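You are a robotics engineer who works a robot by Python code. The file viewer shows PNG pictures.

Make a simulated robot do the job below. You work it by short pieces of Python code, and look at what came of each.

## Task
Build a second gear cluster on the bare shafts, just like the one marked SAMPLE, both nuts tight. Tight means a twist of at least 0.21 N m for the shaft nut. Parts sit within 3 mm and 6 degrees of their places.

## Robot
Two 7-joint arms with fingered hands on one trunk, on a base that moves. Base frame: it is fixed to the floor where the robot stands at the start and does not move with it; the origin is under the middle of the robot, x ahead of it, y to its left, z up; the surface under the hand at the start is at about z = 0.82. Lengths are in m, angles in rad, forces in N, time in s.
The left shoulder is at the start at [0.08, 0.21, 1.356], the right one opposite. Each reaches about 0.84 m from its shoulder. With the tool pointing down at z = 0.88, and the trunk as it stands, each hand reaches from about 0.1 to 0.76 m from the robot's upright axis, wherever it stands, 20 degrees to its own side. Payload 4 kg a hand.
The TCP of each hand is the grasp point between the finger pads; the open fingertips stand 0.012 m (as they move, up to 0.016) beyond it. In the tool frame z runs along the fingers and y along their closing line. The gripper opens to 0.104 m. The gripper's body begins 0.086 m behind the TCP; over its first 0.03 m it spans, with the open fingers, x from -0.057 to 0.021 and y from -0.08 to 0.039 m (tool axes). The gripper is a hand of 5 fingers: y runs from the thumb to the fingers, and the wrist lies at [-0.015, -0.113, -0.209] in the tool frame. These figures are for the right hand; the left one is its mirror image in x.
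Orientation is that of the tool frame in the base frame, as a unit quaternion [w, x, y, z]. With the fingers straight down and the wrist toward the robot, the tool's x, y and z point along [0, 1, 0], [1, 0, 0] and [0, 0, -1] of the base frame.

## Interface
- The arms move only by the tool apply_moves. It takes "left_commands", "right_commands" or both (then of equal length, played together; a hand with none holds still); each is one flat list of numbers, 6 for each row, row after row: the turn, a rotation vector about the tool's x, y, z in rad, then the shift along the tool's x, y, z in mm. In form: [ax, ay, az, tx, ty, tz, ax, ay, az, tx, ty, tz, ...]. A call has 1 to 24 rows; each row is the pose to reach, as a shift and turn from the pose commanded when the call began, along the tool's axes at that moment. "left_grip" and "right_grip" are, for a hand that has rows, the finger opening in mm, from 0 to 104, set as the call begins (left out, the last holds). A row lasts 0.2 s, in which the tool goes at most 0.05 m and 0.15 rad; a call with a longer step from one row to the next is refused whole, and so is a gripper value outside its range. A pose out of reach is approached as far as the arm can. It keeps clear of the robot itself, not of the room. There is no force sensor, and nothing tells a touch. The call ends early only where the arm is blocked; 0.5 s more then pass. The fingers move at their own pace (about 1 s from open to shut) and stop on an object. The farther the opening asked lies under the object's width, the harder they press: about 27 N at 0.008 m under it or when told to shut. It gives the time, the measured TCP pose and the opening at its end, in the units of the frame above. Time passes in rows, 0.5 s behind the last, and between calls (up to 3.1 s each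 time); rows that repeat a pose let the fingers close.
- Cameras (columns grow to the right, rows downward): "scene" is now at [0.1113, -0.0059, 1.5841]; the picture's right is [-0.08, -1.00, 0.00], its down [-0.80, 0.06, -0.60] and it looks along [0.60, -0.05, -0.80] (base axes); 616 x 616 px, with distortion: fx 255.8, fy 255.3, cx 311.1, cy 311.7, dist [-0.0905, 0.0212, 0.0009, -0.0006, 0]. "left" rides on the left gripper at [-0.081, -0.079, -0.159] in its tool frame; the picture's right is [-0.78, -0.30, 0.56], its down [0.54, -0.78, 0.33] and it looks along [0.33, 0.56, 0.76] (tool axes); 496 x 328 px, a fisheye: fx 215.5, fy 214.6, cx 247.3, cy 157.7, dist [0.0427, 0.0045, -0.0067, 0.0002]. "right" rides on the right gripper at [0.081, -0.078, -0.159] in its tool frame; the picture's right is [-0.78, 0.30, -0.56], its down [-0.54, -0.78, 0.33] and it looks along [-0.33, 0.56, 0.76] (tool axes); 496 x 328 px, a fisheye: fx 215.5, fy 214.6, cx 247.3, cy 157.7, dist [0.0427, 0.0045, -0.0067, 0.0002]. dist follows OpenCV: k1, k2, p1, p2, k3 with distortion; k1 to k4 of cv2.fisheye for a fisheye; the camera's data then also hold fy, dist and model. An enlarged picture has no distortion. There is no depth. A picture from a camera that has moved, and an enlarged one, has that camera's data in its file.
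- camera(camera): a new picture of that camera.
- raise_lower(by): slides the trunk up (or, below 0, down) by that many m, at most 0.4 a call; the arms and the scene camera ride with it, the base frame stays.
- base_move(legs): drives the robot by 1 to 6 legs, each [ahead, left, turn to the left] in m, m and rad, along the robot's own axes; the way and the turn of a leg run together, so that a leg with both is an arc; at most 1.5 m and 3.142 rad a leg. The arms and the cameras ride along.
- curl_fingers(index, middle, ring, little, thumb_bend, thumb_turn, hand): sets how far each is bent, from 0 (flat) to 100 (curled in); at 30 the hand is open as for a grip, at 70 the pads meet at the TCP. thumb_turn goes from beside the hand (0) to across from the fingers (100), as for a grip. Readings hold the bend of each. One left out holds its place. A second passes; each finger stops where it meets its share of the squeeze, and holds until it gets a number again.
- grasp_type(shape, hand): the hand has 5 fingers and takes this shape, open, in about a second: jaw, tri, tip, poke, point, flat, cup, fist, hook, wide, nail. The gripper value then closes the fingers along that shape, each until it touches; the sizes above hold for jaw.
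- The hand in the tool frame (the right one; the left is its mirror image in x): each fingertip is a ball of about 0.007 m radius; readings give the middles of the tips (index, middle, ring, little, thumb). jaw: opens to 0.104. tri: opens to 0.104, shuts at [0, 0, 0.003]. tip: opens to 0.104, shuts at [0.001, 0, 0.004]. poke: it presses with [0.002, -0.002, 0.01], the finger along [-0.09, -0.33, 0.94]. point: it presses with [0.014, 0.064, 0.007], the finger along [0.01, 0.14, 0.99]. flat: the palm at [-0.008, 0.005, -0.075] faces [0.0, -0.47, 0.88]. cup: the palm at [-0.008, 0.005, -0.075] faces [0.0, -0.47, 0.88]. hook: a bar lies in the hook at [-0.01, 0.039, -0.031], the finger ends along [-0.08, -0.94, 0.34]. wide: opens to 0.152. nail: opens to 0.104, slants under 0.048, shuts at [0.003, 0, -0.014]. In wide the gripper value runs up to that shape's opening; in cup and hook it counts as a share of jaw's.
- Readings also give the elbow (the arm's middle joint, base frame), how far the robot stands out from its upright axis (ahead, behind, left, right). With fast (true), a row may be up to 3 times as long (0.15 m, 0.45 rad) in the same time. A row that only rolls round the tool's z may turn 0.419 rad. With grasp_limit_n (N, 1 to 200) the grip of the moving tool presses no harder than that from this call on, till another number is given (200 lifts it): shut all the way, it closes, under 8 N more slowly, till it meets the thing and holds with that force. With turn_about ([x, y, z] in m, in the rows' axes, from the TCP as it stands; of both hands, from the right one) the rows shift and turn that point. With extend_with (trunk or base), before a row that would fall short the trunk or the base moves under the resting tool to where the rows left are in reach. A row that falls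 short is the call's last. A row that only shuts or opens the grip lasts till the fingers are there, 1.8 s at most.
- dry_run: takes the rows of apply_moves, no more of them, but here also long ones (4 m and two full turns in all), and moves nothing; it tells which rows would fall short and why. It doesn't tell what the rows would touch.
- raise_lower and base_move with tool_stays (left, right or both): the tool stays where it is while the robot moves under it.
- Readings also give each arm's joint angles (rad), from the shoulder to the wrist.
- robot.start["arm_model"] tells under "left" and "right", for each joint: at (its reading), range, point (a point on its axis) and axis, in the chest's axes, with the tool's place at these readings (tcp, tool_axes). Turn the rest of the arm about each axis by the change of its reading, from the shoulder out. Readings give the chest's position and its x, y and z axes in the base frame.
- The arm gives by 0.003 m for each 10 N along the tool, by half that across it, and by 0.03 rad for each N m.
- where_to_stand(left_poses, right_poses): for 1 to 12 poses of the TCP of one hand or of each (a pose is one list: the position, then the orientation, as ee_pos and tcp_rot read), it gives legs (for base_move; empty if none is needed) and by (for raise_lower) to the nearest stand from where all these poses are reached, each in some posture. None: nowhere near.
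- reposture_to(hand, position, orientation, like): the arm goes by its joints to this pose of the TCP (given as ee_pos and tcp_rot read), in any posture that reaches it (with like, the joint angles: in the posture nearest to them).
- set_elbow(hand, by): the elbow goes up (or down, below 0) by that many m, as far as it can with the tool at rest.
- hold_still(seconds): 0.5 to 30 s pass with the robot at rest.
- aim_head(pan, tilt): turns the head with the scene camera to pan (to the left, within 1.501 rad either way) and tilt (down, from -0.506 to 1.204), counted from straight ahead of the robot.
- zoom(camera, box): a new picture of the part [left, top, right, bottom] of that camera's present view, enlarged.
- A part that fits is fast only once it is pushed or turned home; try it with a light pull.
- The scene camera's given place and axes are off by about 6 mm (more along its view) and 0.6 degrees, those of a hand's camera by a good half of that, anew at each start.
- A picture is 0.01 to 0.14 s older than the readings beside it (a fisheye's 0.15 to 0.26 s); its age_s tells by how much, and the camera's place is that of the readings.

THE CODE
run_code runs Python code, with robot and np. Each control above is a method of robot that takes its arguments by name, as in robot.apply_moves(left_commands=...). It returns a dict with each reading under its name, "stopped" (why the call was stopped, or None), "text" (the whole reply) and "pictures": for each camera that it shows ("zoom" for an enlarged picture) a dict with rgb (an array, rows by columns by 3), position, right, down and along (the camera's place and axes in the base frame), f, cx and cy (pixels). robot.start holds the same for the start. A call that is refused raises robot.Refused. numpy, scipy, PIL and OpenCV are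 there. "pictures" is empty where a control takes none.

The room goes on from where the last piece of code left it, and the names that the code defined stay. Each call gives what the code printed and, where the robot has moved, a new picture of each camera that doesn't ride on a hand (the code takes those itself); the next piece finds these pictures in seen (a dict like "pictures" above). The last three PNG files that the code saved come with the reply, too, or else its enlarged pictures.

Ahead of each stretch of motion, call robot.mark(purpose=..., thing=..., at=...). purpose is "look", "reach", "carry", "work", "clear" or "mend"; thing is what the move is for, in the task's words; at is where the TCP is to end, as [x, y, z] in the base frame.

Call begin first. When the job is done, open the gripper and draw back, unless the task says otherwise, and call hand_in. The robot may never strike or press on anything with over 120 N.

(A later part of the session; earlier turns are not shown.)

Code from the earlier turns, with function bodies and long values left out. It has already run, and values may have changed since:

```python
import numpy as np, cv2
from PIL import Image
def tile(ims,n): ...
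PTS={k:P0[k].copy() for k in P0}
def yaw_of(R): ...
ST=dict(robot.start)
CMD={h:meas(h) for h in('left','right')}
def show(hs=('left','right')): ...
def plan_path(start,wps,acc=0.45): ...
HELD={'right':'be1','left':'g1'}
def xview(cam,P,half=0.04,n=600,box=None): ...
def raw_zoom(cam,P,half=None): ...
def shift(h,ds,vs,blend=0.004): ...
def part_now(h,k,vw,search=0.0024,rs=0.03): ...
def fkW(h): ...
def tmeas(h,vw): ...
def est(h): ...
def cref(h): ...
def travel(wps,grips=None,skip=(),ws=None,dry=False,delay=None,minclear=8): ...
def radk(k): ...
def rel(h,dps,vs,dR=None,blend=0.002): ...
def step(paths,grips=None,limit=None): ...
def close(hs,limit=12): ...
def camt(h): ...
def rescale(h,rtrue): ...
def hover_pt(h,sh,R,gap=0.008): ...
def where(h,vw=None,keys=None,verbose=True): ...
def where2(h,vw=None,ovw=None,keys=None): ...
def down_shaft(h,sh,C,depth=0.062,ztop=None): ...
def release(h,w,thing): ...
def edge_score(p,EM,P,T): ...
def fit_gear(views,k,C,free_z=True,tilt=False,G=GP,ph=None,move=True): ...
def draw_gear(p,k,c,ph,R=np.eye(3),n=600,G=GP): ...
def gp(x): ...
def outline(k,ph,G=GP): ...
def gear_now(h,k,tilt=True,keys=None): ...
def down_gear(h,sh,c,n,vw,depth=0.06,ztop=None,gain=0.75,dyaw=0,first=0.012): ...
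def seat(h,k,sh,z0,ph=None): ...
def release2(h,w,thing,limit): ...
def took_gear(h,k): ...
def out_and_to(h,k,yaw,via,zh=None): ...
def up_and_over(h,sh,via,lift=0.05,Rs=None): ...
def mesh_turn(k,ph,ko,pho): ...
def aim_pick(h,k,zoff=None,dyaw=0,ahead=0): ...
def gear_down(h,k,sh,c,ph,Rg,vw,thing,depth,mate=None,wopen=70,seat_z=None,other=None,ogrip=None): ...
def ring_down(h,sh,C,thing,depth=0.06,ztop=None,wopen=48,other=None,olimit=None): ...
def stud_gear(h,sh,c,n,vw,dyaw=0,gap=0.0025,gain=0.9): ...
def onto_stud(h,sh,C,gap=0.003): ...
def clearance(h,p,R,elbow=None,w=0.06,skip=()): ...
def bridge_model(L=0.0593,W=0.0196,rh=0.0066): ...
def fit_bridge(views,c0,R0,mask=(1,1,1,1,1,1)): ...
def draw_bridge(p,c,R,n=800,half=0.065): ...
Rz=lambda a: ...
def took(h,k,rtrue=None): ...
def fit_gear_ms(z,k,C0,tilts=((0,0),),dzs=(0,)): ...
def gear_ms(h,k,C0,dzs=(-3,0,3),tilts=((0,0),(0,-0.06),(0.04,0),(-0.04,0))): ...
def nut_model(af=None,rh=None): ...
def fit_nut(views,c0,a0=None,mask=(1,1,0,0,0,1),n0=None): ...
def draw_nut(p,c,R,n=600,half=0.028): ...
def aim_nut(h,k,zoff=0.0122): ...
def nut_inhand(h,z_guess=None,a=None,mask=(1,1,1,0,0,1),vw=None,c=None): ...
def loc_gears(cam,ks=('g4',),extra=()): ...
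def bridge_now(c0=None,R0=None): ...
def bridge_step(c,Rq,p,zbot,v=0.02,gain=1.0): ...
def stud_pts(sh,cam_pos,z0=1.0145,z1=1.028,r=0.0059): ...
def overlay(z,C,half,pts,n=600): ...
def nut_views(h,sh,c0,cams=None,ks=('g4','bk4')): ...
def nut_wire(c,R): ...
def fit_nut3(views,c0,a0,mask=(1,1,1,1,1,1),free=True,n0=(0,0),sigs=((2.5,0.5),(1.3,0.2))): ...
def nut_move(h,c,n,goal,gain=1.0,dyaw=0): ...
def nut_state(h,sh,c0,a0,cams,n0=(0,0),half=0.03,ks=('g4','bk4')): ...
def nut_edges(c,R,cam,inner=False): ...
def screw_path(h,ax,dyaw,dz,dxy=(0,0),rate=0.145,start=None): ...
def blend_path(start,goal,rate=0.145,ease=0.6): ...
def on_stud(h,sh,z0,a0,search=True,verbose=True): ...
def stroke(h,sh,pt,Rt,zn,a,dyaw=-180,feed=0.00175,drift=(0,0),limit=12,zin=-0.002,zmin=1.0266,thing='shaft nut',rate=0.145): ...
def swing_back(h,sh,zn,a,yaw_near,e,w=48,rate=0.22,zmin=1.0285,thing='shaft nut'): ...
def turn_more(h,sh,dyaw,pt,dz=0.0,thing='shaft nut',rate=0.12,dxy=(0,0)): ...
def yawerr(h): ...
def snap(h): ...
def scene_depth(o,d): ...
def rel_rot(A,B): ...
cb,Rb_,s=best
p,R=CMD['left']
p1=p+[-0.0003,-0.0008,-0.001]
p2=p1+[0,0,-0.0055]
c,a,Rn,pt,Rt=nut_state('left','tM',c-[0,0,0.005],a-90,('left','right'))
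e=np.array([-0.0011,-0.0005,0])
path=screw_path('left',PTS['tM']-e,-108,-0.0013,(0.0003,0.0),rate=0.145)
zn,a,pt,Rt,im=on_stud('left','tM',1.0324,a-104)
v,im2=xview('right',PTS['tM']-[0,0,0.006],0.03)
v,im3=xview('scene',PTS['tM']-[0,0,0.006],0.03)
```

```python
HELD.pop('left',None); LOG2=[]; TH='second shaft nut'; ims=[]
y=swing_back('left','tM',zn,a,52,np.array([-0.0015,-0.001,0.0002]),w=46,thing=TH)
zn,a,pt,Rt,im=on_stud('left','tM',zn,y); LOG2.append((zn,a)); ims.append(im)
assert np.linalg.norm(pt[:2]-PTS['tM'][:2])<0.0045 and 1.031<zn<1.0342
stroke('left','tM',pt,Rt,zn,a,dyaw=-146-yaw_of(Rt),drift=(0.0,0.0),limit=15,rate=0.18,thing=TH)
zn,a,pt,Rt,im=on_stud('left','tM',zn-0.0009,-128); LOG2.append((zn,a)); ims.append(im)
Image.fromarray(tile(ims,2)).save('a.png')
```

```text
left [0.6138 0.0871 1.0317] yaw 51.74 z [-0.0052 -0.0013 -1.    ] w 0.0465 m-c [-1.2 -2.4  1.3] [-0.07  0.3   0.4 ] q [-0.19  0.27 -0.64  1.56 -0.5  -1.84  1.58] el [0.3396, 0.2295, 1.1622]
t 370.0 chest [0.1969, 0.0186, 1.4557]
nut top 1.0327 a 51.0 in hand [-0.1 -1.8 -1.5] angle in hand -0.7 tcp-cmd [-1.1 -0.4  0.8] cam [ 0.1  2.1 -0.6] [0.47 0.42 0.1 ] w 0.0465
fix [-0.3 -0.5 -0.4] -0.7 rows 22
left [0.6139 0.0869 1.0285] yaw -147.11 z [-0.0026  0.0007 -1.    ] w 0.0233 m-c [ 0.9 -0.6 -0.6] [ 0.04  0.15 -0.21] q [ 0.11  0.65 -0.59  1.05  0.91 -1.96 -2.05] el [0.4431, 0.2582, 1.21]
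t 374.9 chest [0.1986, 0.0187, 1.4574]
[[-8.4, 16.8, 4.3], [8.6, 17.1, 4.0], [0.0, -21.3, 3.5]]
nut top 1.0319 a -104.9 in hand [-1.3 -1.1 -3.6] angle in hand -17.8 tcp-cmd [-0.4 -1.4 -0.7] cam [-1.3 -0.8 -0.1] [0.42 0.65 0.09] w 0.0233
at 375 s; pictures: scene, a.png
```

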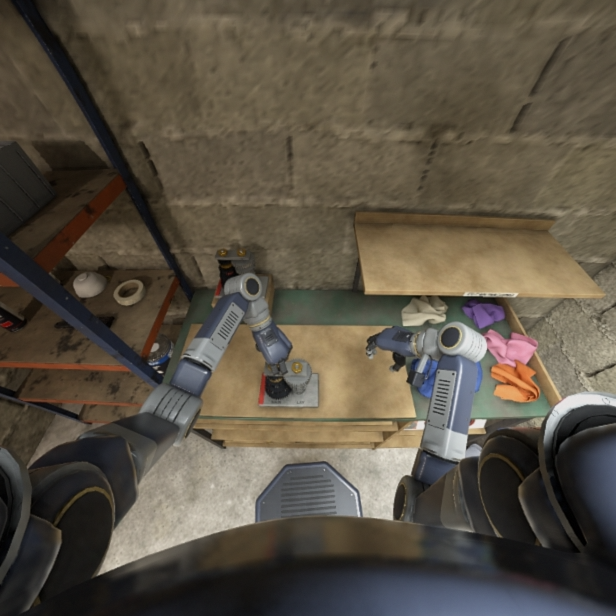

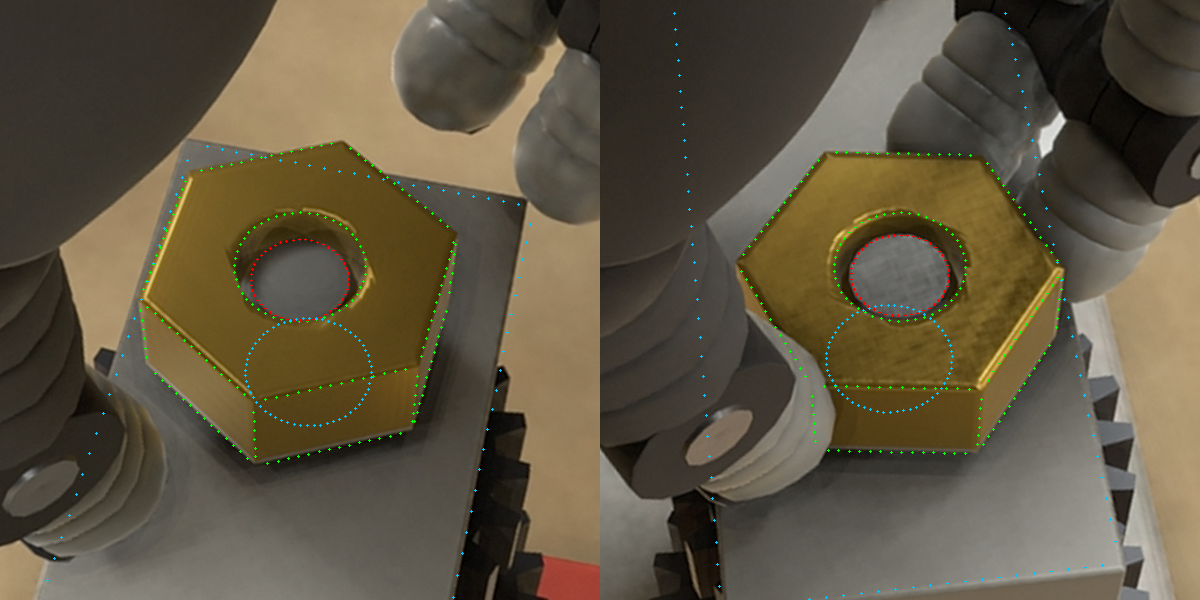

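```python
ims=[]
def cycle_left(zn,a,zmin=1.027):
    y=swing_back('left','tM',zn,a-15,42,np.array([-0.0012,-0.0006,0.0005]),w=46,thing=TH)
    zn,a,pt,Rt,im=on_stud('left','tM',zn,y+15); LOG2.append((zn,a)); ims.append(im)
    assert np.linalg.norm(pt[:2]-PTS['tM'][:2])<0.0045
    stroke('left','tM',pt,Rt,zn,yaw_of(Rt),dyaw=-146-yaw_of(Rt),drift=(-0.0003,0.0003),limit=15,rate=0.18,thing=TH,zmin=zmin)
    z2,a2,pt,Rt,im=on_stud('left','tM',zn-0.0009,-125); LOG2.append((z2,a2)); ims.append(im)
    return z2,a2,pt,Rt
for i in range(2):
    z_prev=zn; zn,a,pt,Rt=cycle_left(zn,a)
    if not(0.0004<z_prev-zn<0.0015): print('check'); break
Image.fromarray(tile(ims[-3:],3)).save('a.png')
```

```text
left [0.6135 0.0882 1.0287] yaw 60.24 z [-0.0009  0.     -1.    ] w 0.0462 m-c [-1.1 -1.1 -0.7] [0.   0.05 0.1 ] q [-0.25  0.32 -0.59  1.49 -0.47 -1.92  1.73] el [0.3526, 0.2208, 1.1667]
t 380.2 chest [0.197, 0.0172, 1.4559]
nut top 1.0322 a 75.0 in hand [-1.3 -1.1 -3. ] angle in hand 14.8 tcp-cmd [-2.3  0.1 -0.2] cam [-1.2  1.1  0.4] [0.47 0.53 0.09] w 0.0462
fix [ 0.9 -0.6  0.8] 0.0 rows 22
left [0.6141 0.0876 1.0286] yaw -145.56 z [-0.0067 -0.005  -1.    ] w 0.0209 m-c [-0.1  0.3 -0.6] [-0.29  0.38  0.54] q [ 0.13  0.65 -0.61  1.05  0.93 -1.94 -2.03] el [0.441, 0.2618, 1.2085]
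t 385.1 chest [0.1952, 0.0199, 1.4551]
[[-9.5, 15.7, 4.2], [9.9, 17.5, 2.7], [0.0, -19.9, 3.0]]
nut top 1.0312 a -135.9 in hand [ 1.4 -1.  -3.5] angle in hand 9.7 tcp-cmd [-2.9  1.2 -1.6] cam [-2.8  0.8 -0.9] [0.38 0.67 0.1 ] w 0.0209
left [0.6151 0.088  1.0291] yaw 29.33 z [-0.0006  0.0002 -1.    ] w 0.0471 m-c [ 0.2 -0.9  0.4] [0.01 0.03 0.18] q [-0.05  0.11 -0.66  1.7  -0.54 -1.55  1.18] el [0.2914, 0.2409, 1.156]
t 389.4 chest [0.1966, 0.0181, 1.4563]
nut top 1.0315 a 48.2 in hand [ 0.2 -2.4 -2.5] angle in hand 18.9 tcp-cmd [ 0.1 -0.1  0.3] cam [-0.   0.8 -0.1] [0.46 0.44 0.09] w 0.0471
fix [-1.1 -0.4  0.4] 0.0 rows 20
left [0.6137 0.0895 1.0269] yaw -145.93 z [-0.0068 -0.0069 -1.    ] w 0.0228 m-c [ 2.4  2.  -1.3] [-0.39  0.39  0.26] q [ 0.13  0.65 -0.61  1.06  0.93 -1.95 -2.03] el [0.4394, 0.2618, 1.2083]
t 393.8 chest [0.1977, 0.0193, 1.4563]
[[-9.0, 14.8, 2.9], [9.7, 17.2, 4.1], [-0.3, -21.0, 2.0]]
nut top 1.0307 a -136.9 in hand [ 1.5 -1.2 -3.5] angle in hand 9.1 tcp-cmd [-0.3  0.9 -1. ] cam [-2.7 -1.1  0.3] [0.37 0.62 0.1 ] w 0.0228
at 394 s; pictures: scene, a.png
```

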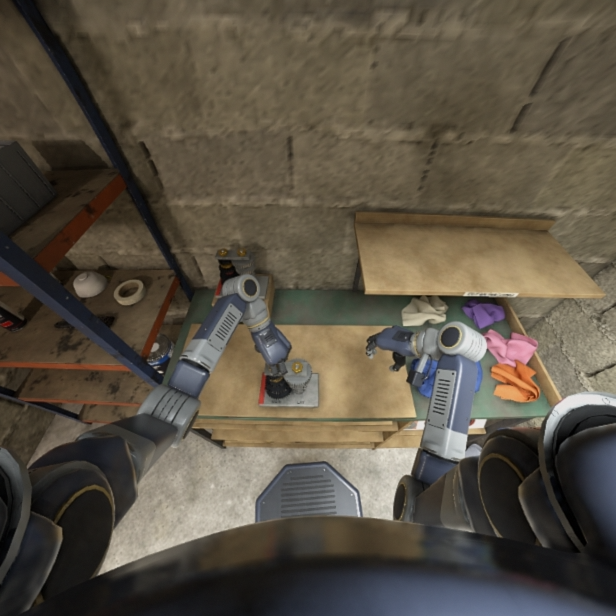

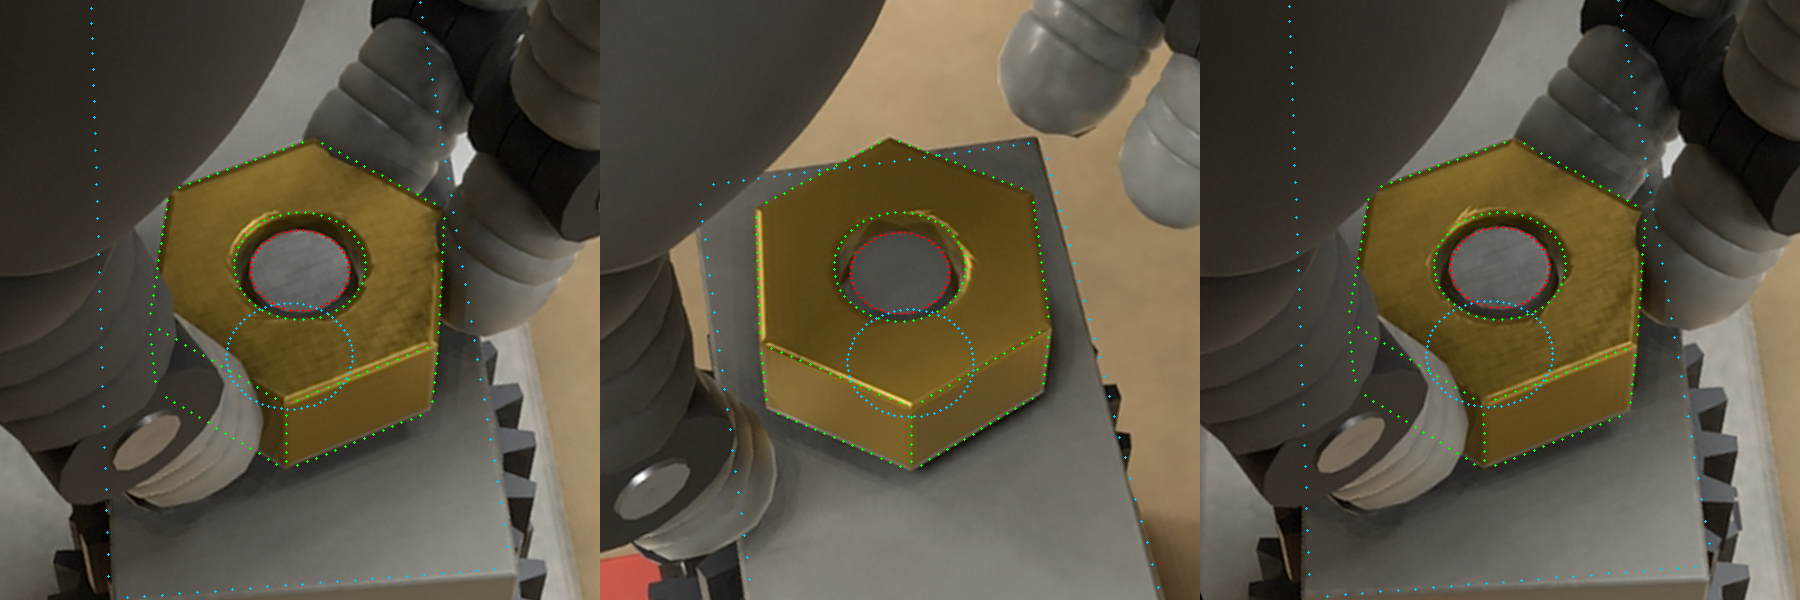

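```python
ims=[]
y=swing_back('left','tM',zn,a+3,42,np.array([-0.0008,-0.0003,0.0002]),w=46,thing=TH)
zn,a,pt,Rt,im=on_stud('left','tM',zn,y); LOG2.append((zn,a)); ims.append(im)
a0=a
stroke('left','tM',pt,Rt,zn,yaw_of(Rt),dyaw=-45,drift=(0,0),limit=24,rate=0.16,thing=TH,zmin=1.027)
zn_,a,pt,Rt,im=on_stud('left','tM',zn-0.0002,a-25); print('turned',a0-a,yawerr('left')); ims.append(im)
a0=a; turn_more('left','tM',-50,pt,-0.0002,thing=TH,rate=0.18)
zn_,a,pt,Rt,im=on_stud('left','tM',zn-0.0004,a-28); print('turned',a0-a,yawerr('left')); ims.append(im)
Image.fromarray(tile(ims[-3:],3)).save('a.png')
```

```text
left [0.6137 0.0872 1.0297] yaw 46.32 z [-0.      0.0018 -1.    ] w 0.0466 m-c [-0.6 -1.6  1.2] [0.1  0.   0.19] q [-0.14  0.23 -0.67  1.59 -0.52 -1.77  1.5 ] el [0.3315, 0.2349, 1.1579]
t 398.5 chest [0.1976, 0.0183, 1.4557]
nut top 1.0308 a 42.2 in hand [ 0.  -1.1 -2.5] angle in hand -4.1 tcp-cmd [-0.7 -0.2 -0.2] cam [-0.1  1.4 -1.4] [0.48 0.54 0.12] w 0.0466
fix [0.  0.  0.4] 0.0 rows 7
left [0.6138 0.0862 1.0287] yaw 1.37 z [-0.002   0.0006 -1.    ] w 0.0214 m-c [-0.9 -1.8 -0. ] [0.03 0.11 0.24] q [ 0.08 -0.04 -0.57  1.82 -0.35 -1.22  0.55] el [0.2431, 0.2353, 1.1578]
t 401.2 chest [0.1953, 0.0197, 1.4564]
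[[-8.0, 16.9, 4.1], [9.0, 18.3, 3.9], [0.0, -18.7, 3.2]]
nut top 1.0305 a -0.5 in hand [-0.3 -0.9 -2.1] angle in hand -1.9 tcp-cmd [-1.   0.1 -0.3] cam [-0.1  1.9 -0.3] [0.36 0.46 0.08] w 0.0214
turned 42.74360979003126 (np.float64(0.24), np.float64(0.32))
left [0.6143 0.0865 1.0285] yaw -48.78 z [-0.0015 -0.0046 -1.    ] w 0.0213 m-c [-0.4 -0.7 -0. ] [-0.26  0.09  0.08] q [ 0.2   0.03 -0.37  1.75  0.42 -1.28 -0.69] el [0.265, 0.2355, 1.155]
t 402.6 chest [0.1954, 0.0199, 1.4565]
[[-9.2, 17.5, 4.8], [8.5, 17.2, 3.8], [0.0, -18.7, 3.2]]
nut top 1.0301 a -50.9 in hand [-0.5 -0.9 -2.2] angle in hand -2.1 tcp-cmd [-0.8  0.1 -0.5] cam [-0.5  0.9 -0.5] [0.38 0.51 0.06] w 0.0213
turned 50.3338948381584 (np.float64(0.08), np.float64(0.08))
at 403 s; pictures: scene, a.png
```

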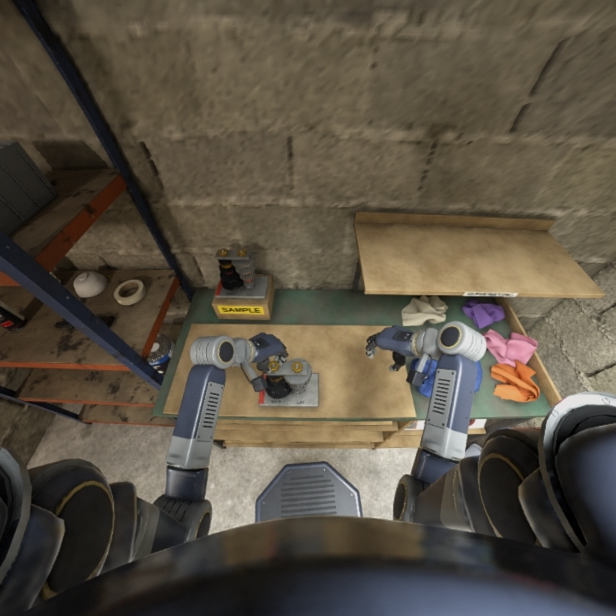

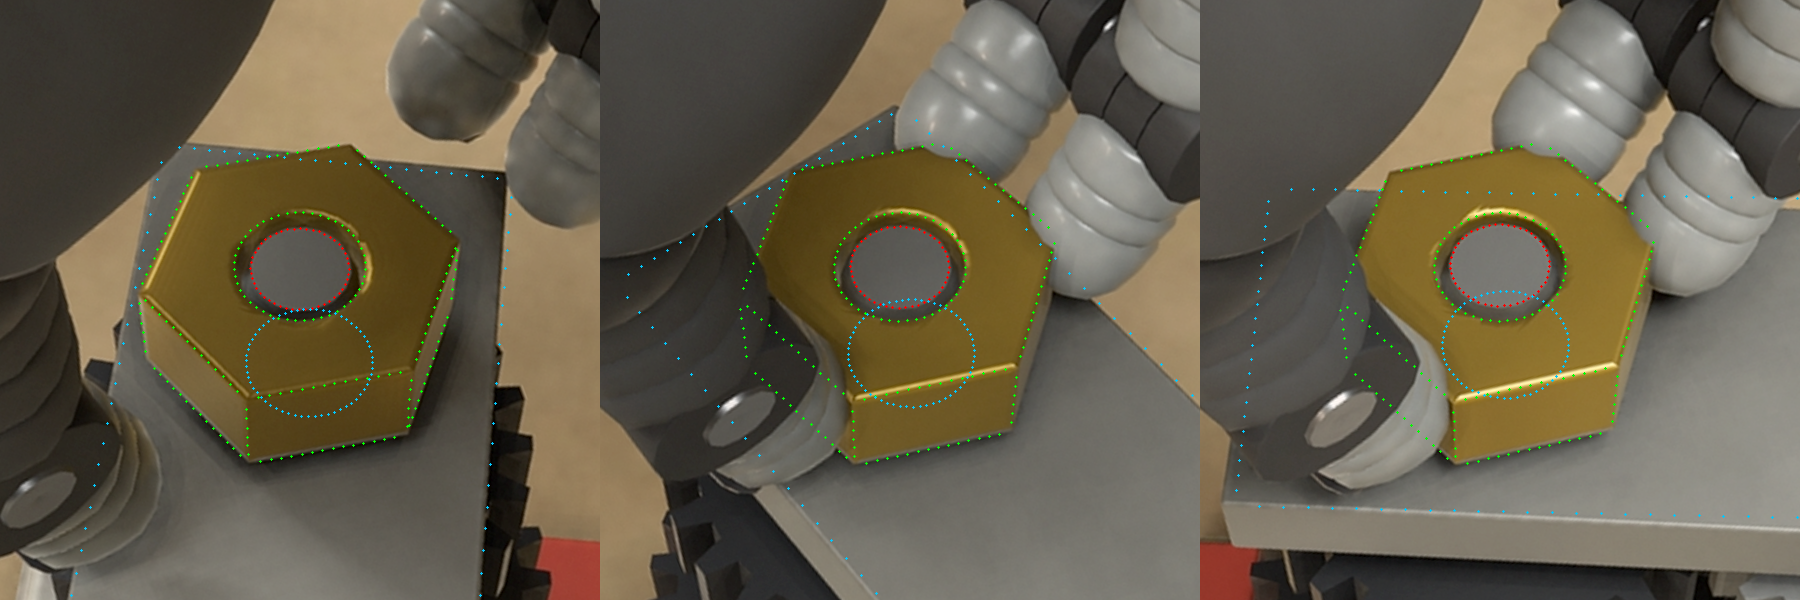

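```python
ims=[]
a0=a; turn_more('left','tM',-146-yaw_of(Rt),pt,-0.0004,thing=TH,rate=0.18)
zn,a,pt,Rt,im=on_stud('left','tM',zn-0.0009,-140); print('turned',a0-a); LOG2.append((zn,a))
def cycle_left(zn,a,zmin=1.0268,end=-146):
    y=swing_back('left','tM',zn,a+3,40,np.array([-0.0008,-0.0003,0.0]),w=46,thing=TH)
    zn,a,pt,Rt,im=on_stud('left','tM',zn,y); LOG2.append((zn,a)); ims.append(im)
    assert np.linalg.norm(pt[:2]-PTS['tM'][:2])<0.0045
    stroke('left','tM',pt,Rt,zn,yaw_of(Rt),dyaw=end-yaw_of(Rt),drift=(0,0),limit=24,rate=0.18,thing=TH,zmin=zmin)
    z2,a2,pt,Rt,im=on_stud('left','tM',zn-0.0009,end+8); LOG2.append((z2,a2)); ims.append(im)
    return z2,a2,pt,Rt
for i in range(2):
    z_prev=zn; zn,a,pt,Rt=cycle_left(zn,a)
    if not(0.0004<z_prev-zn<0.0015): print('check'); break
Image.fromarray(tile(ims[-3:],3)).save('a.png')
```

```text
left [0.6146 0.0869 1.0283] yaw -146.03 z [-0.0033 -0.0006 -1.    ] w 0.0211 m-c [1.4 0.2 0.2] [-0.03  0.19  0.05] q [ 0.14  0.66 -0.64  1.05  0.95 -1.93 -2.02] el [0.4438, 0.2644, 1.2074]
t 404.9 chest [0.196, 0.0193, 1.4554]
[[-9.2, 17.5, 4.8], [9.7, 16.6, 2.6], [1.2, -19.4, 4.0]]
nut top 1.0298 a -150.6 in hand [-0.9 -0.9 -2.4] angle in hand -4.6 tcp-cmd [-0.6 -0.2 -0.8] cam [-2.  -0.4 -1. ] [0.36 0.59 0.11] w 0.0211
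turned 99.77016569140304
left [0.6156 0.0873 1.0293] yaw 32.72 z [ 0.0006  0.006  -1.    ] w 0.0461 m-c [ 1.1 -1.3  0.8] [ 0.35 -0.03  0.35] q [-0.05  0.14 -0.7   1.67 -0.54 -1.6   1.25] el [0.3031, 0.2419, 1.154]
t 409.5 chest [0.1961, 0.0179, 1.4558]
nut top 1.0298 a 26.8 in hand [ 0.2 -2.  -1.6] angle in hand -5.9 tcp-cmd [ 0.1  0.1 -0.3] cam [-1.   1.4 -1.1] [0.46 0.41 0.1 ] w 0.0461
fix [-0.7  0.   0. ] 0.0 rows 20
left [0.6149 0.0863 1.0282] yaw -146.26 z [ 0.0001 -0.0046 -1.    ] w 0.0193 m-c [ 3.2 -0.6  0.6] [-0.26 -0.01  0.09] q [ 0.14  0.66 -0.64  1.05  0.95 -1.93 -2.03] el [0.4448, 0.2649, 1.212]
t 414.9 chest [0.1988, 0.0198, 1.4553]
[[-9.8, 16.6, 4.3], [10.2, 14.5, 2.2], [0.1, -19.0, 2.0]]
nut top 1.0291 a -156.2 in hand [-2.2 -0.4 -1.1] angle in hand -10.0 tcp-cmd [ 2.  -1.1  0.3] cam [-1.2 -0.5 -0.2] [0.34 0.54 0.11] w 0.0193
left [0.6158 0.0879 1.0289] yaw 27.21 z [-0.0031  0.0019 -1.    ] w 0.0455 m-c [ 1.3 -0.7  0.4] [0.11 0.18 0.43] q [-0.01  0.1  -0.69  1.71 -0.53 -1.52  1.14] el [0.2899, 0.2427, 1.1567]
t 419.5 chest [0.1964, 0.019, 1.4569]
nut top 1.0289 a 24.4 in hand [-0.6 -2.4 -0.3] angle in hand -2.8 tcp-cmd [0.2 0.9 0.1] cam [-1.1  1.5 -0.3] [0.43 0.37 0.09] w 0.0455
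fix [-0.8 -0.9 -1.4] 0.0 rows 19
left [0.614  0.0891 1.0271] yaw -146.11 z [ 0.0028 -0.0038 -1.    ] w 0.0185 m-c [2.3 3.1 0.4] [-0.22 -0.16  0.31] q [ 0.15  0.65 -0.65  1.06  0.95 -1.93 -2.03] el [0.4418, 0.2649, 1.2124]
t 423.8 chest [0.1966, 0.021, 1.4572]
[[-9.9, 13.7, 3.1], [10.1, 15.6, 3.4], [-2.1, -19.6, 2.8]]
nut top 1.0280 a -124.9 in hand [ 1.1 -0.5 -1.8] angle in hand 21.2 tcp-cmd [ 0.2  2.3 -0.5] cam [-2.2 -0.7 -0.9] [0.36 0.5  0.1 ] w 0.0185
at 424 s; pictures: scene, a.png
```

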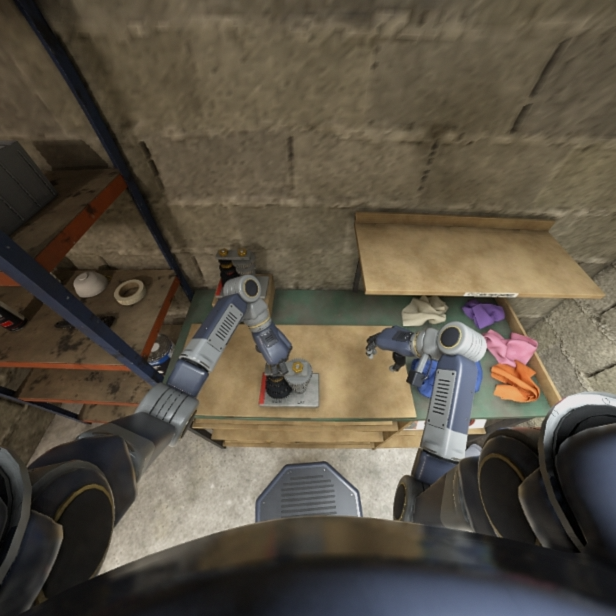

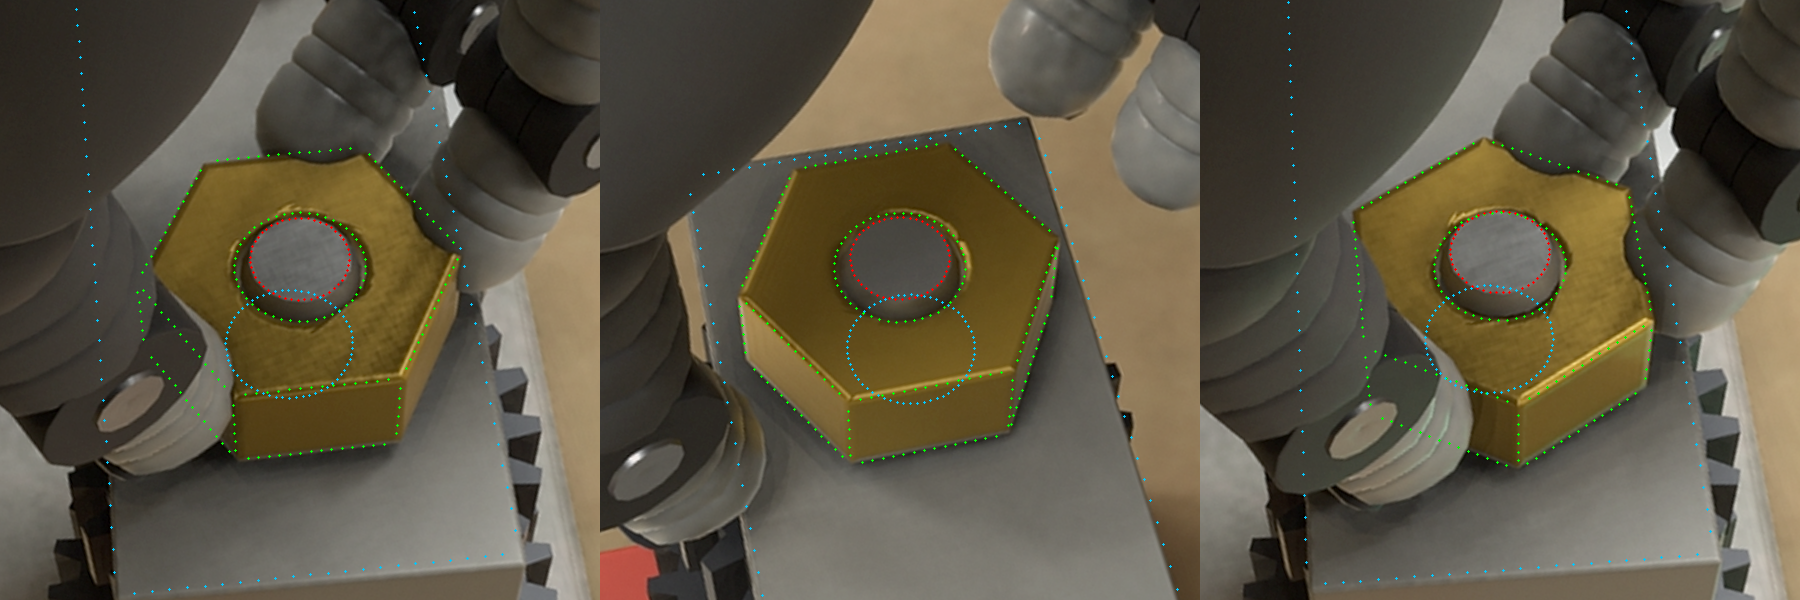

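```python
ims=[]; EL=np.array([-0.0007,-0.0001,-0.0002])
def soft(h,pt,k=0.6): return pt+k*(CMD[h][0]+EL-pt)
y=swing_back('left','tM',zn,a+3,45,EL,w=46,thing=TH,zmin=1.0278)
zn,a,pt,Rt,im=on_stud('left','tM',zn,y); LOG2.append((zn,a)); ims.append(im)
stroke('left','tM',soft('left',pt),Rt,zn,yaw_of(Rt),dyaw=-142-yaw_of(Rt),limit=24,rate=0.18,thing=TH,zmin=1.0268)
zn,a,pt,Rt,im=on_stud('left','tM',zn-0.0009,-135); LOG2.append((zn,a)); ims.append(im)
y=swing_back('left','tM',zn,a+3,40,EL,w=46,thing=TH,zmin=1.0275)
zn,a,pt,Rt,im=on_stud('left','tM',zn,y); LOG2.append((zn,a)); ims.append(im)
Image.fromarray(tile(ims[-3:],3)).save('a.png')
```

```text
left [0.6151 0.0864 1.0273] yaw 58.22 z [-0.0043  0.0017 -1.    ] w 0.0467 m-c [ 1.  -2.3 -0.7] [0.09 0.24 0.1 ] q [-0.16  0.33 -0.71  1.5  -0.44 -1.91  1.73] el [0.3592, 0.2271, 1.1654]
t 428.6 chest [0.1965, 0.0174, 1.4556]
nut top 1.0283 a 54.8 in hand [-0.  -0.6 -0.9] angle in hand -3.4 tcp-cmd [-1.  -0.4 -0.6] cam [-2.   1.9  0.1] [0.45 0.44 0.09] w 0.0467
fix [ 0.   0.  -0.7] 0.0 rows 22
left [0.6159 0.087  1.0267] yaw -141.93 z [ 0.003  -0.0021 -1.    ] w 0.021 m-c [ 2.9 -0.5 -0.5] [-0.12 -0.17  0.17] q [ 0.17  0.64 -0.66  1.08  0.96 -1.9  -1.97] el [0.436, 0.2689, 1.2068]
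t 434.3 chest [0.198, 0.0195, 1.4565]
[[-8.9, 17.0, 3.9], [9.2, 17.4, 4.1], [-0.2, -18.8, 2.4]]
nut top 1.0274 a -148.4 in hand [-1.4 -0.2 -0.6] angle in hand -6.4 tcp-cmd [ 0.5 -0.9 -0.4] cam [-2.4 -0.4  0.1] [0.34 0.4  0.1 ] w 0.021
left [0.6156 0.085  1.0274] yaw 34.91 z [ 0.0028 -0.0012 -1.    ] w 0.0459 m-c [ 1.2 -3.4 -0.3] [-0.07 -0.16  0.29] q [-0.03  0.16 -0.74  1.66 -0.53 -1.62  1.31] el [0.3086, 0.2401, 1.1595]
t 438.9 chest [0.1963, 0.0189, 1.456]
nut top 1.0269 a 29.6 in hand [ 0.9 -1.6  0.6] angle in hand -5.3 tcp-cmd [ 0.3 -0.5 -0.2] cam [-1.   2.9  0.1] [0.4  0.36 0.1 ] w 0.0459
at 439 s; pictures: scene, a.png
```

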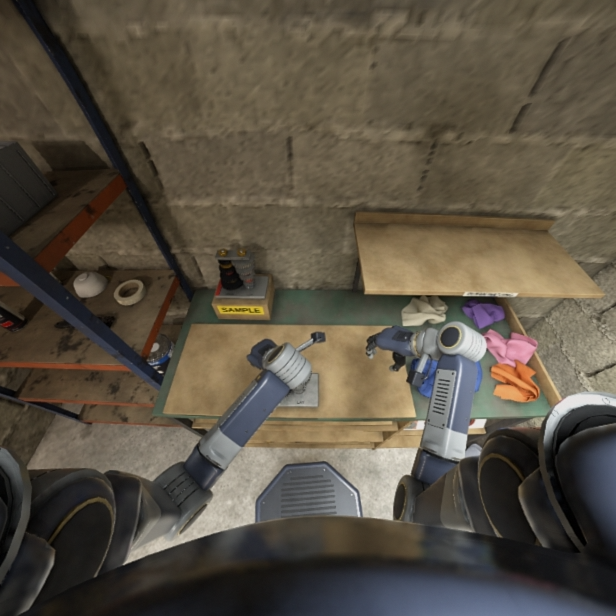

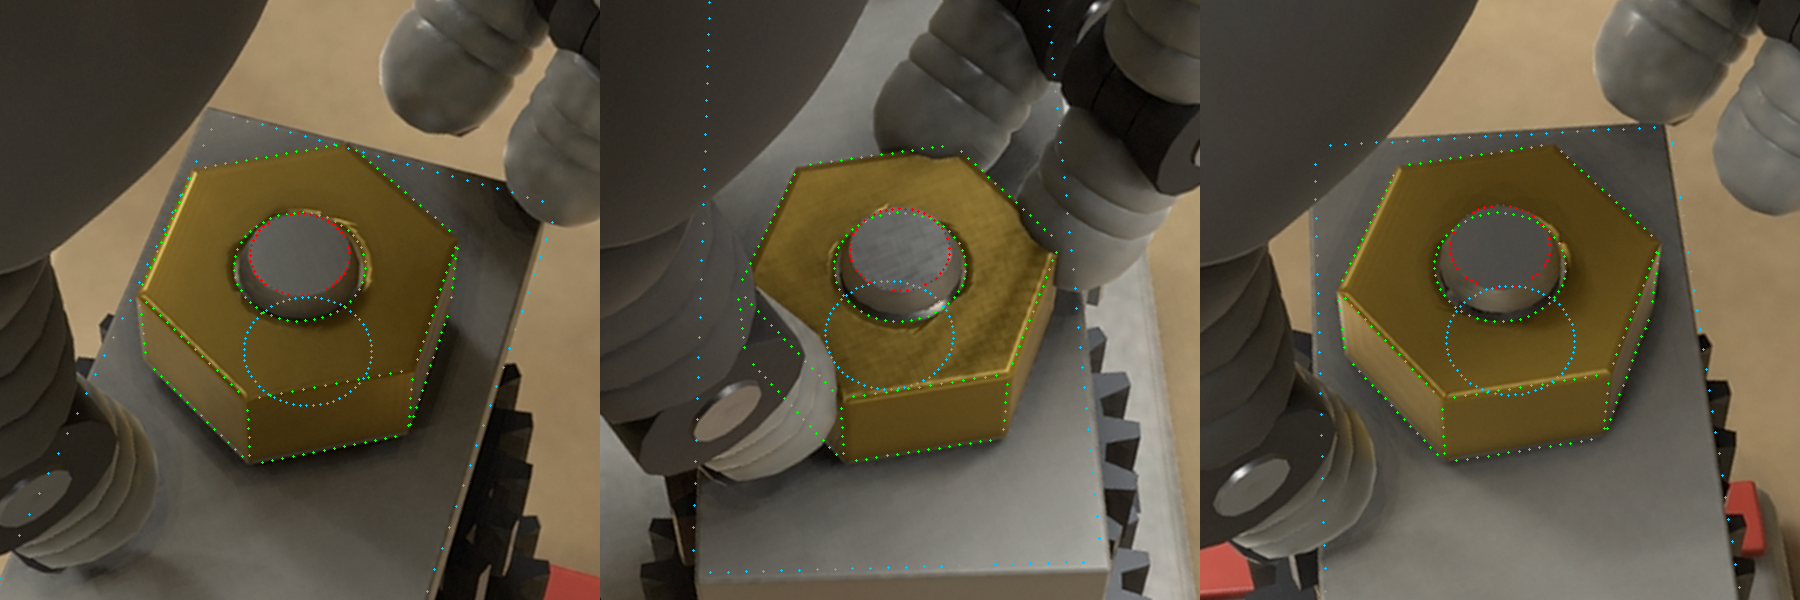

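```python
ims=[]; a0=a
def load(h):
    T=np.array(ST[h+'_fingertips'])*1000; return T[4,0],np.mean(yawerr(h))
stroke('left','tM',soft('left',pt),Rt,1.027,yaw_of(Rt),dyaw=-60,limit=200,rate=0.15,thing=TH,zmin=1.0264)
zn,a,pt,Rt,im=on_stud('left','tM',1.0268,a-50); print('turned',a0-a,load('left'),yawerr('left')); ims.append(im)
for i in range(3):
    th,ye=load('left')
    if th<-2.5 or ye>0.6: break
    a0=a; turn_more('left','tM',-35,soft('left',pt),-0.0001,thing=TH,rate=0.13)
    zn,a,pt,Rt,im=on_stud('left','tM',1.0266,a-20); print('turned',a0-a,load('left'),yawerr('left')); ims.append(im)
    if a0-a<29: break
v,im2=xview('right',PTS['tM']-[0,0,0.008],0.03)
Image.fromarray(tile(ims[-2:]+[im2],3)).save('a.png')
```

```text
fix [-0.3  0.  -0.9] 0.0 rows 9
left [0.6134 0.0874 1.026 ] yaw -25.23 z [ 0.0048 -0.0003 -1.    ] w 0.021 m-c [-0.6 -0.  -0.6] [-0.02 -0.28  0.15] q [ 0.2  -0.06 -0.49  1.82  0.08 -1.12 -0.18] el [0.2386, 0.2351, 1.1562]
t 442.0 chest [0.1943, 0.0204, 1.4556]
[[-8.4, 17.4, 3.6], [9.3, 17.7, 2.6], [1.1, -17.4, 2.4]]
nut top 1.0268 a -33.7 in hand [-1.9 -0.5 -1.5] angle in hand -8.5 tcp-cmd [ 0.1  1.8 -1.3] cam [ 0.7  1.9 -0.7] [0.33 0.36 0.08] w 0.021
turned 63.311600799194125 (np.float64(1.1), np.float64(0.155)) (np.float64(0.15), np.float64(0.16))
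left [0.6152 0.0882 1.0275] yaw -60.49 z [ 0.0075 -0.0025 -1.    ] w 0.021 m-c [1.1 1.3 1. ] [-0.14 -0.43 -0.11] q [ 0.26  0.09 -0.4   1.69  0.55 -1.36 -0.91] el [0.2834, 0.2419, 1.154]
t 443.4 chest [0.1966, 0.0186, 1.4562]
[[-8.9, 18.9, 3.5], [9.3, 17.7, 2.6], [-0.5, -18.5, 1.9]]
nut top 1.0267 a -67.9 in hand [-2.4 -0.5 -1.5] angle in hand -7.4 tcp-cmd [ 1.1  1.5 -1.2] cam [ 0.   0.3 -2.3] [0.34 0.37 0.06] w 0.021
turned 34.16233586329187 (np.float64(-0.5), np.float64(-0.035)) (np.float64(-0.11), np.float64(0.04))
left [0.617  0.0872 1.0267] yaw -95.32 z [ 0.0026 -0.0047 -1.    ] w 0.0209 m-c [3.3 0.9 0.3] [-0.27 -0.15  0.06] q [ 0.31  0.35 -0.52  1.43  0.82 -1.63 -1.38] el [0.3548, 0.2645, 1.1675]
t 444.7 chest [0.1969, 0.0191, 1.4557]
[[-8.9, 18.9, 3.5], [9.0, 16.9, 3.3], [-1.3, -18.9, 1.7]]
nut top 1.0266 a -101.4 in hand [-2.7 -0.6 -1.7] angle in hand -6.0 tcp-cmd [ 1.9  0.6 -1.5] cam [-1.4 -0.3 -1.8] [0.34 0.42 0.08] w 0.0209
turned 33.48315936473473 (np.float64(-1.3), np.float64(0.024999999999999998)) (np.float64(0.06), np.float64(-0.01))
left [0.6165 0.0852 1.0253] yaw -130.12 z [ 0.0004 -0.0059 -1.    ] w 0.0209 m-c [ 3.8 -0.7 -1. ] [-0.34 -0.02  0.26] q [ 0.22  0.58 -0.61  1.16  0.95 -1.84 -1.82] el [0.4186, 0.2727, 1.1972]
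t 446.0 chest [0.1987, 0.0191, 1.4558]
[[-8.9, 18.9, 3.5], [9.0, 16.9, 3.3], [-1.3, -18.9, 1.7]]
nut top 1.0266 a -135.9 in hand [-2.2  0.  -0.3] angle in hand -5.7 tcp-cmd [1.9 0.5 0. ] cam [-1.9  1.2  1. ] [0.33 0.36 0.1 ] w 0.0209
turned 34.490307374956075 (np.float64(-1.3), np.float64(0.2)) (np.float64(0.26), np.float64(0.14))
at 446 s; pictures: scene, a.png
```

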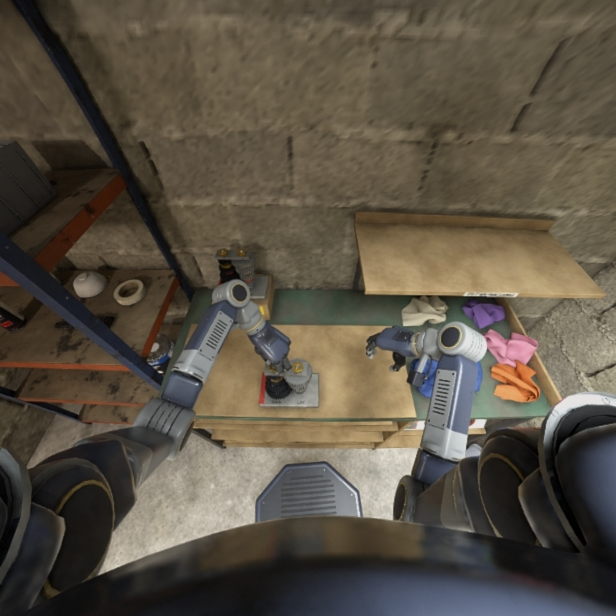

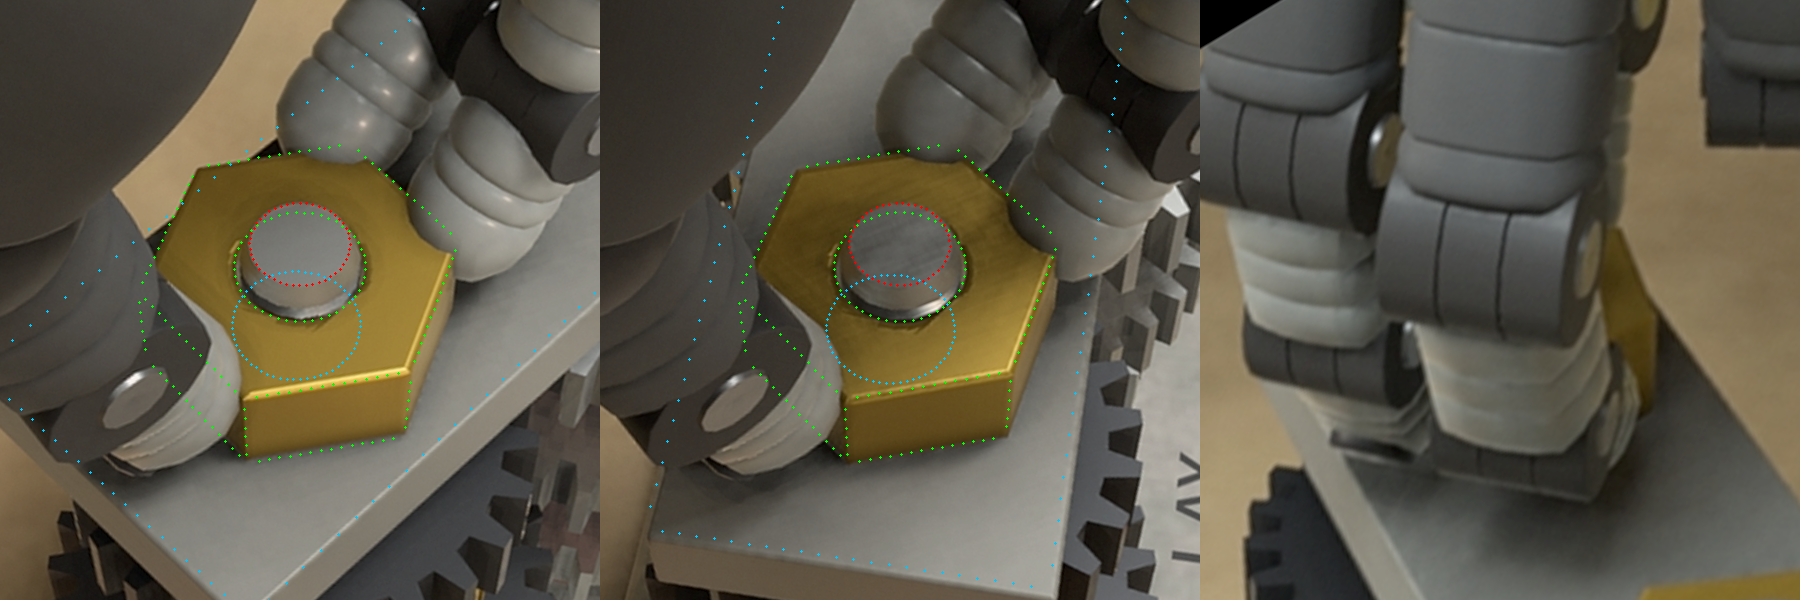

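```python
ims=[]; EL=np.array([-0.0002,0.0001,-0.0004])
y=swing_back('left','tM',zn,a+4,-10,EL,w=46,thing=TH,zmin=1.0272)
zn,a,pt,Rt,im=on_stud('left','tM',1.0265,y); LOG2.append((zn,a)); ims.append(im); a0=a
stroke('left','tM',soft('left',pt),Rt,1.0264,yaw_of(Rt),dyaw=-32,feed=0,limit=200,rate=0.12,thing=TH,zmin=1.0262)
zn,a,pt,Rt,im=on_stud('left','tM',1.0264,a-18); print('turned',a0-a,load('left'),yawerr('left')); ims.append(im)
v,im2=xview('right',PTS['tM']-[0,0,0.008],0.03)
Image.fromarray(tile(ims[-2:]+[im2],3)).save('a.png')
```

```text
left [0.6111 0.0865 1.0267] yaw -11.69 z [-0.0041  0.0028 -1.    ] w 0.0462 m-c [-2.9 -1.  -0.9] [0.16 0.23 0.17] q [ 0.18 -0.07 -0.57  1.84 -0.16 -1.14  0.19] el [0.2355, 0.2338, 1.1582]
t 450.3 chest [0.1966, 0.0187, 1.4568]
nut top 1.0269 a -16.9 in hand [-0.7 -0.1  1.2] angle in hand -5.2 tcp-cmd [-0.9  1.   0.6] cam [2.  2.  1.4] [0.39 0.34 0.08] w 0.0462
fix [ 0.   0.  -1.1] 0.0 rows 7
left [0.6118 0.0849 1.0266] yaw -43.86 z [-0.0027  0.0022 -1.    ] w 0.0184 m-c [-2.2 -2.2  0.1] [ 0.12  0.15 -0.  ] q [ 0.25  0.   -0.44  1.77  0.35 -1.23 -0.59] el [0.2572, 0.2335, 1.1566]
t 452.1 chest [0.1961, 0.0185, 1.4568]
[[-8.3, 15.4, 3.5], [9.4, 15.3, 4.6], [-1.6, -19.3, 3.1]]
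nut top 1.0264 a -27.1 in hand [ 0.7 -0.5 -0.7] angle in hand 16.7 tcp-cmd [-1.3 -0.2 -0.8] cam [ 0.9  2.  -0.9] [0.32 0.36 0.08] w 0.0184
turned 10.257586053814862 (np.float64(-1.6), np.float64(0.005)) (np.float64(-0.0), np.float64(0.01))
at 452 s; pictures: scene, a.png
```

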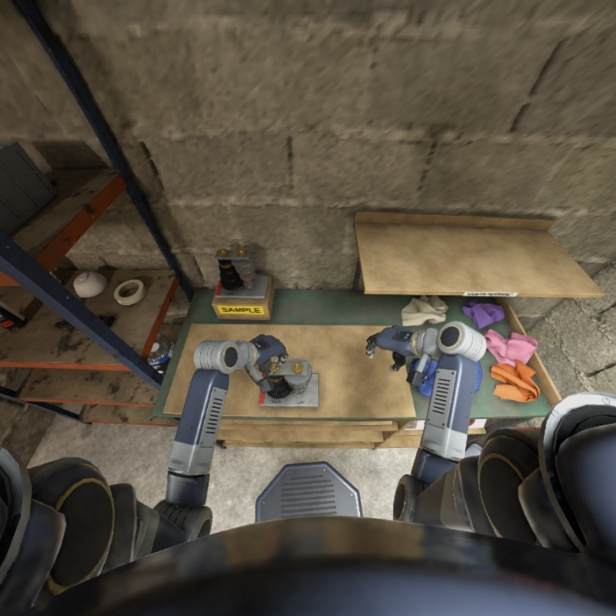

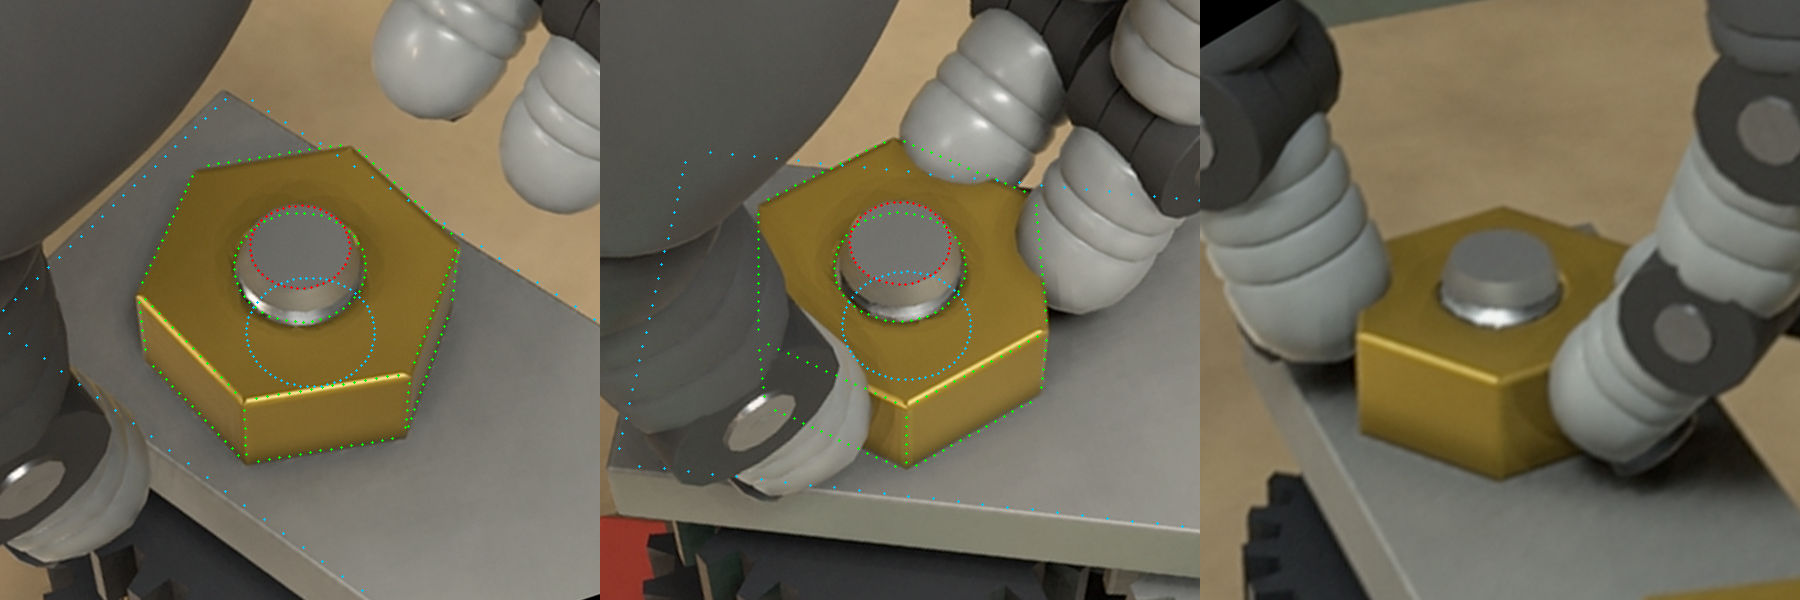

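```python
ims=[]
for i in range(3):
    th,ye=load('left')
    if th<-4.6 or ye>0.6: break
    a0=a; turn_more('left','tM',-20,soft('left',pt),0.0,thing=TH,rate=0.09)
    zn,a,pt,Rt,im=on_stud('left','tM',1.0264,a-10); print('turned',a0-a,load('left'),yawerr('left')); ims.append(im)
    if a0-a<8: break
v,im2=xview('right',PTS['tM']-[0,0,0.008],0.03)
Image.fromarray(tile(ims[-2:]+[im2],3)).save('a.png')
```

```text
left [0.6121 0.087  1.0269] yaw -63.52 z [-0.0068 -0.0045 -1.    ] w 0.018 m-c [-1.7  0.   0.4] [-0.26  0.39  0.33] q [ 0.28  0.12 -0.42  1.67  0.58 -1.4  -0.95] el [0.2892, 0.2423, 1.1555]
t 453.4 chest [0.1964, 0.0188, 1.4568]
[[-7.1, 16.2, 3.9], [9.9, 16.0, 4.8], [-2.7, -18.4, 3.5]]
nut top 1.0263 a -42.3 in hand [ 0.9 -0.1 -0.3] angle in hand 21.2 tcp-cmd [-1.7  0.3 -0.5] cam [ 0.   0.3 -1. ] [0.32 0.38 0.07] w 0.018
turned 15.236020168683112 (np.float64(-2.7), np.float64(0.27)) (np.float64(0.33), np.float64(0.21))
left [0.612  0.086  1.0253] yaw -83.41 z [-0.0017 -0.0025 -1.    ] w 0.0182 m-c [-1.5 -0.9 -1.2] [-0.15  0.1   0.44] q [ 0.33  0.26 -0.5   1.53  0.74 -1.54 -1.22] el [0.3268, 0.2554, 1.1578]
t 454.8 chest [0.1963, 0.0194, 1.4563]
[[-7.1, 16.2, 3.9], [11.0, 14.7, 4.0], [-5.1, -17.5, 2.9]]
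nut top 1.0262 a -53.4 in hand [ 0.1 -0.6 -0.8] angle in hand 30.0 tcp-cmd [-0.7  0.2 -1.1] cam [0.8 1.1 0.1] [0.3  0.39 0.07] w 0.0182
turned 11.069324906413023 (np.float64(-5.1000000000000005), np.float64(0.475)) (np.float64(0.44), np.float64(0.51))
at 455 s; pictures: scene, a.png
```

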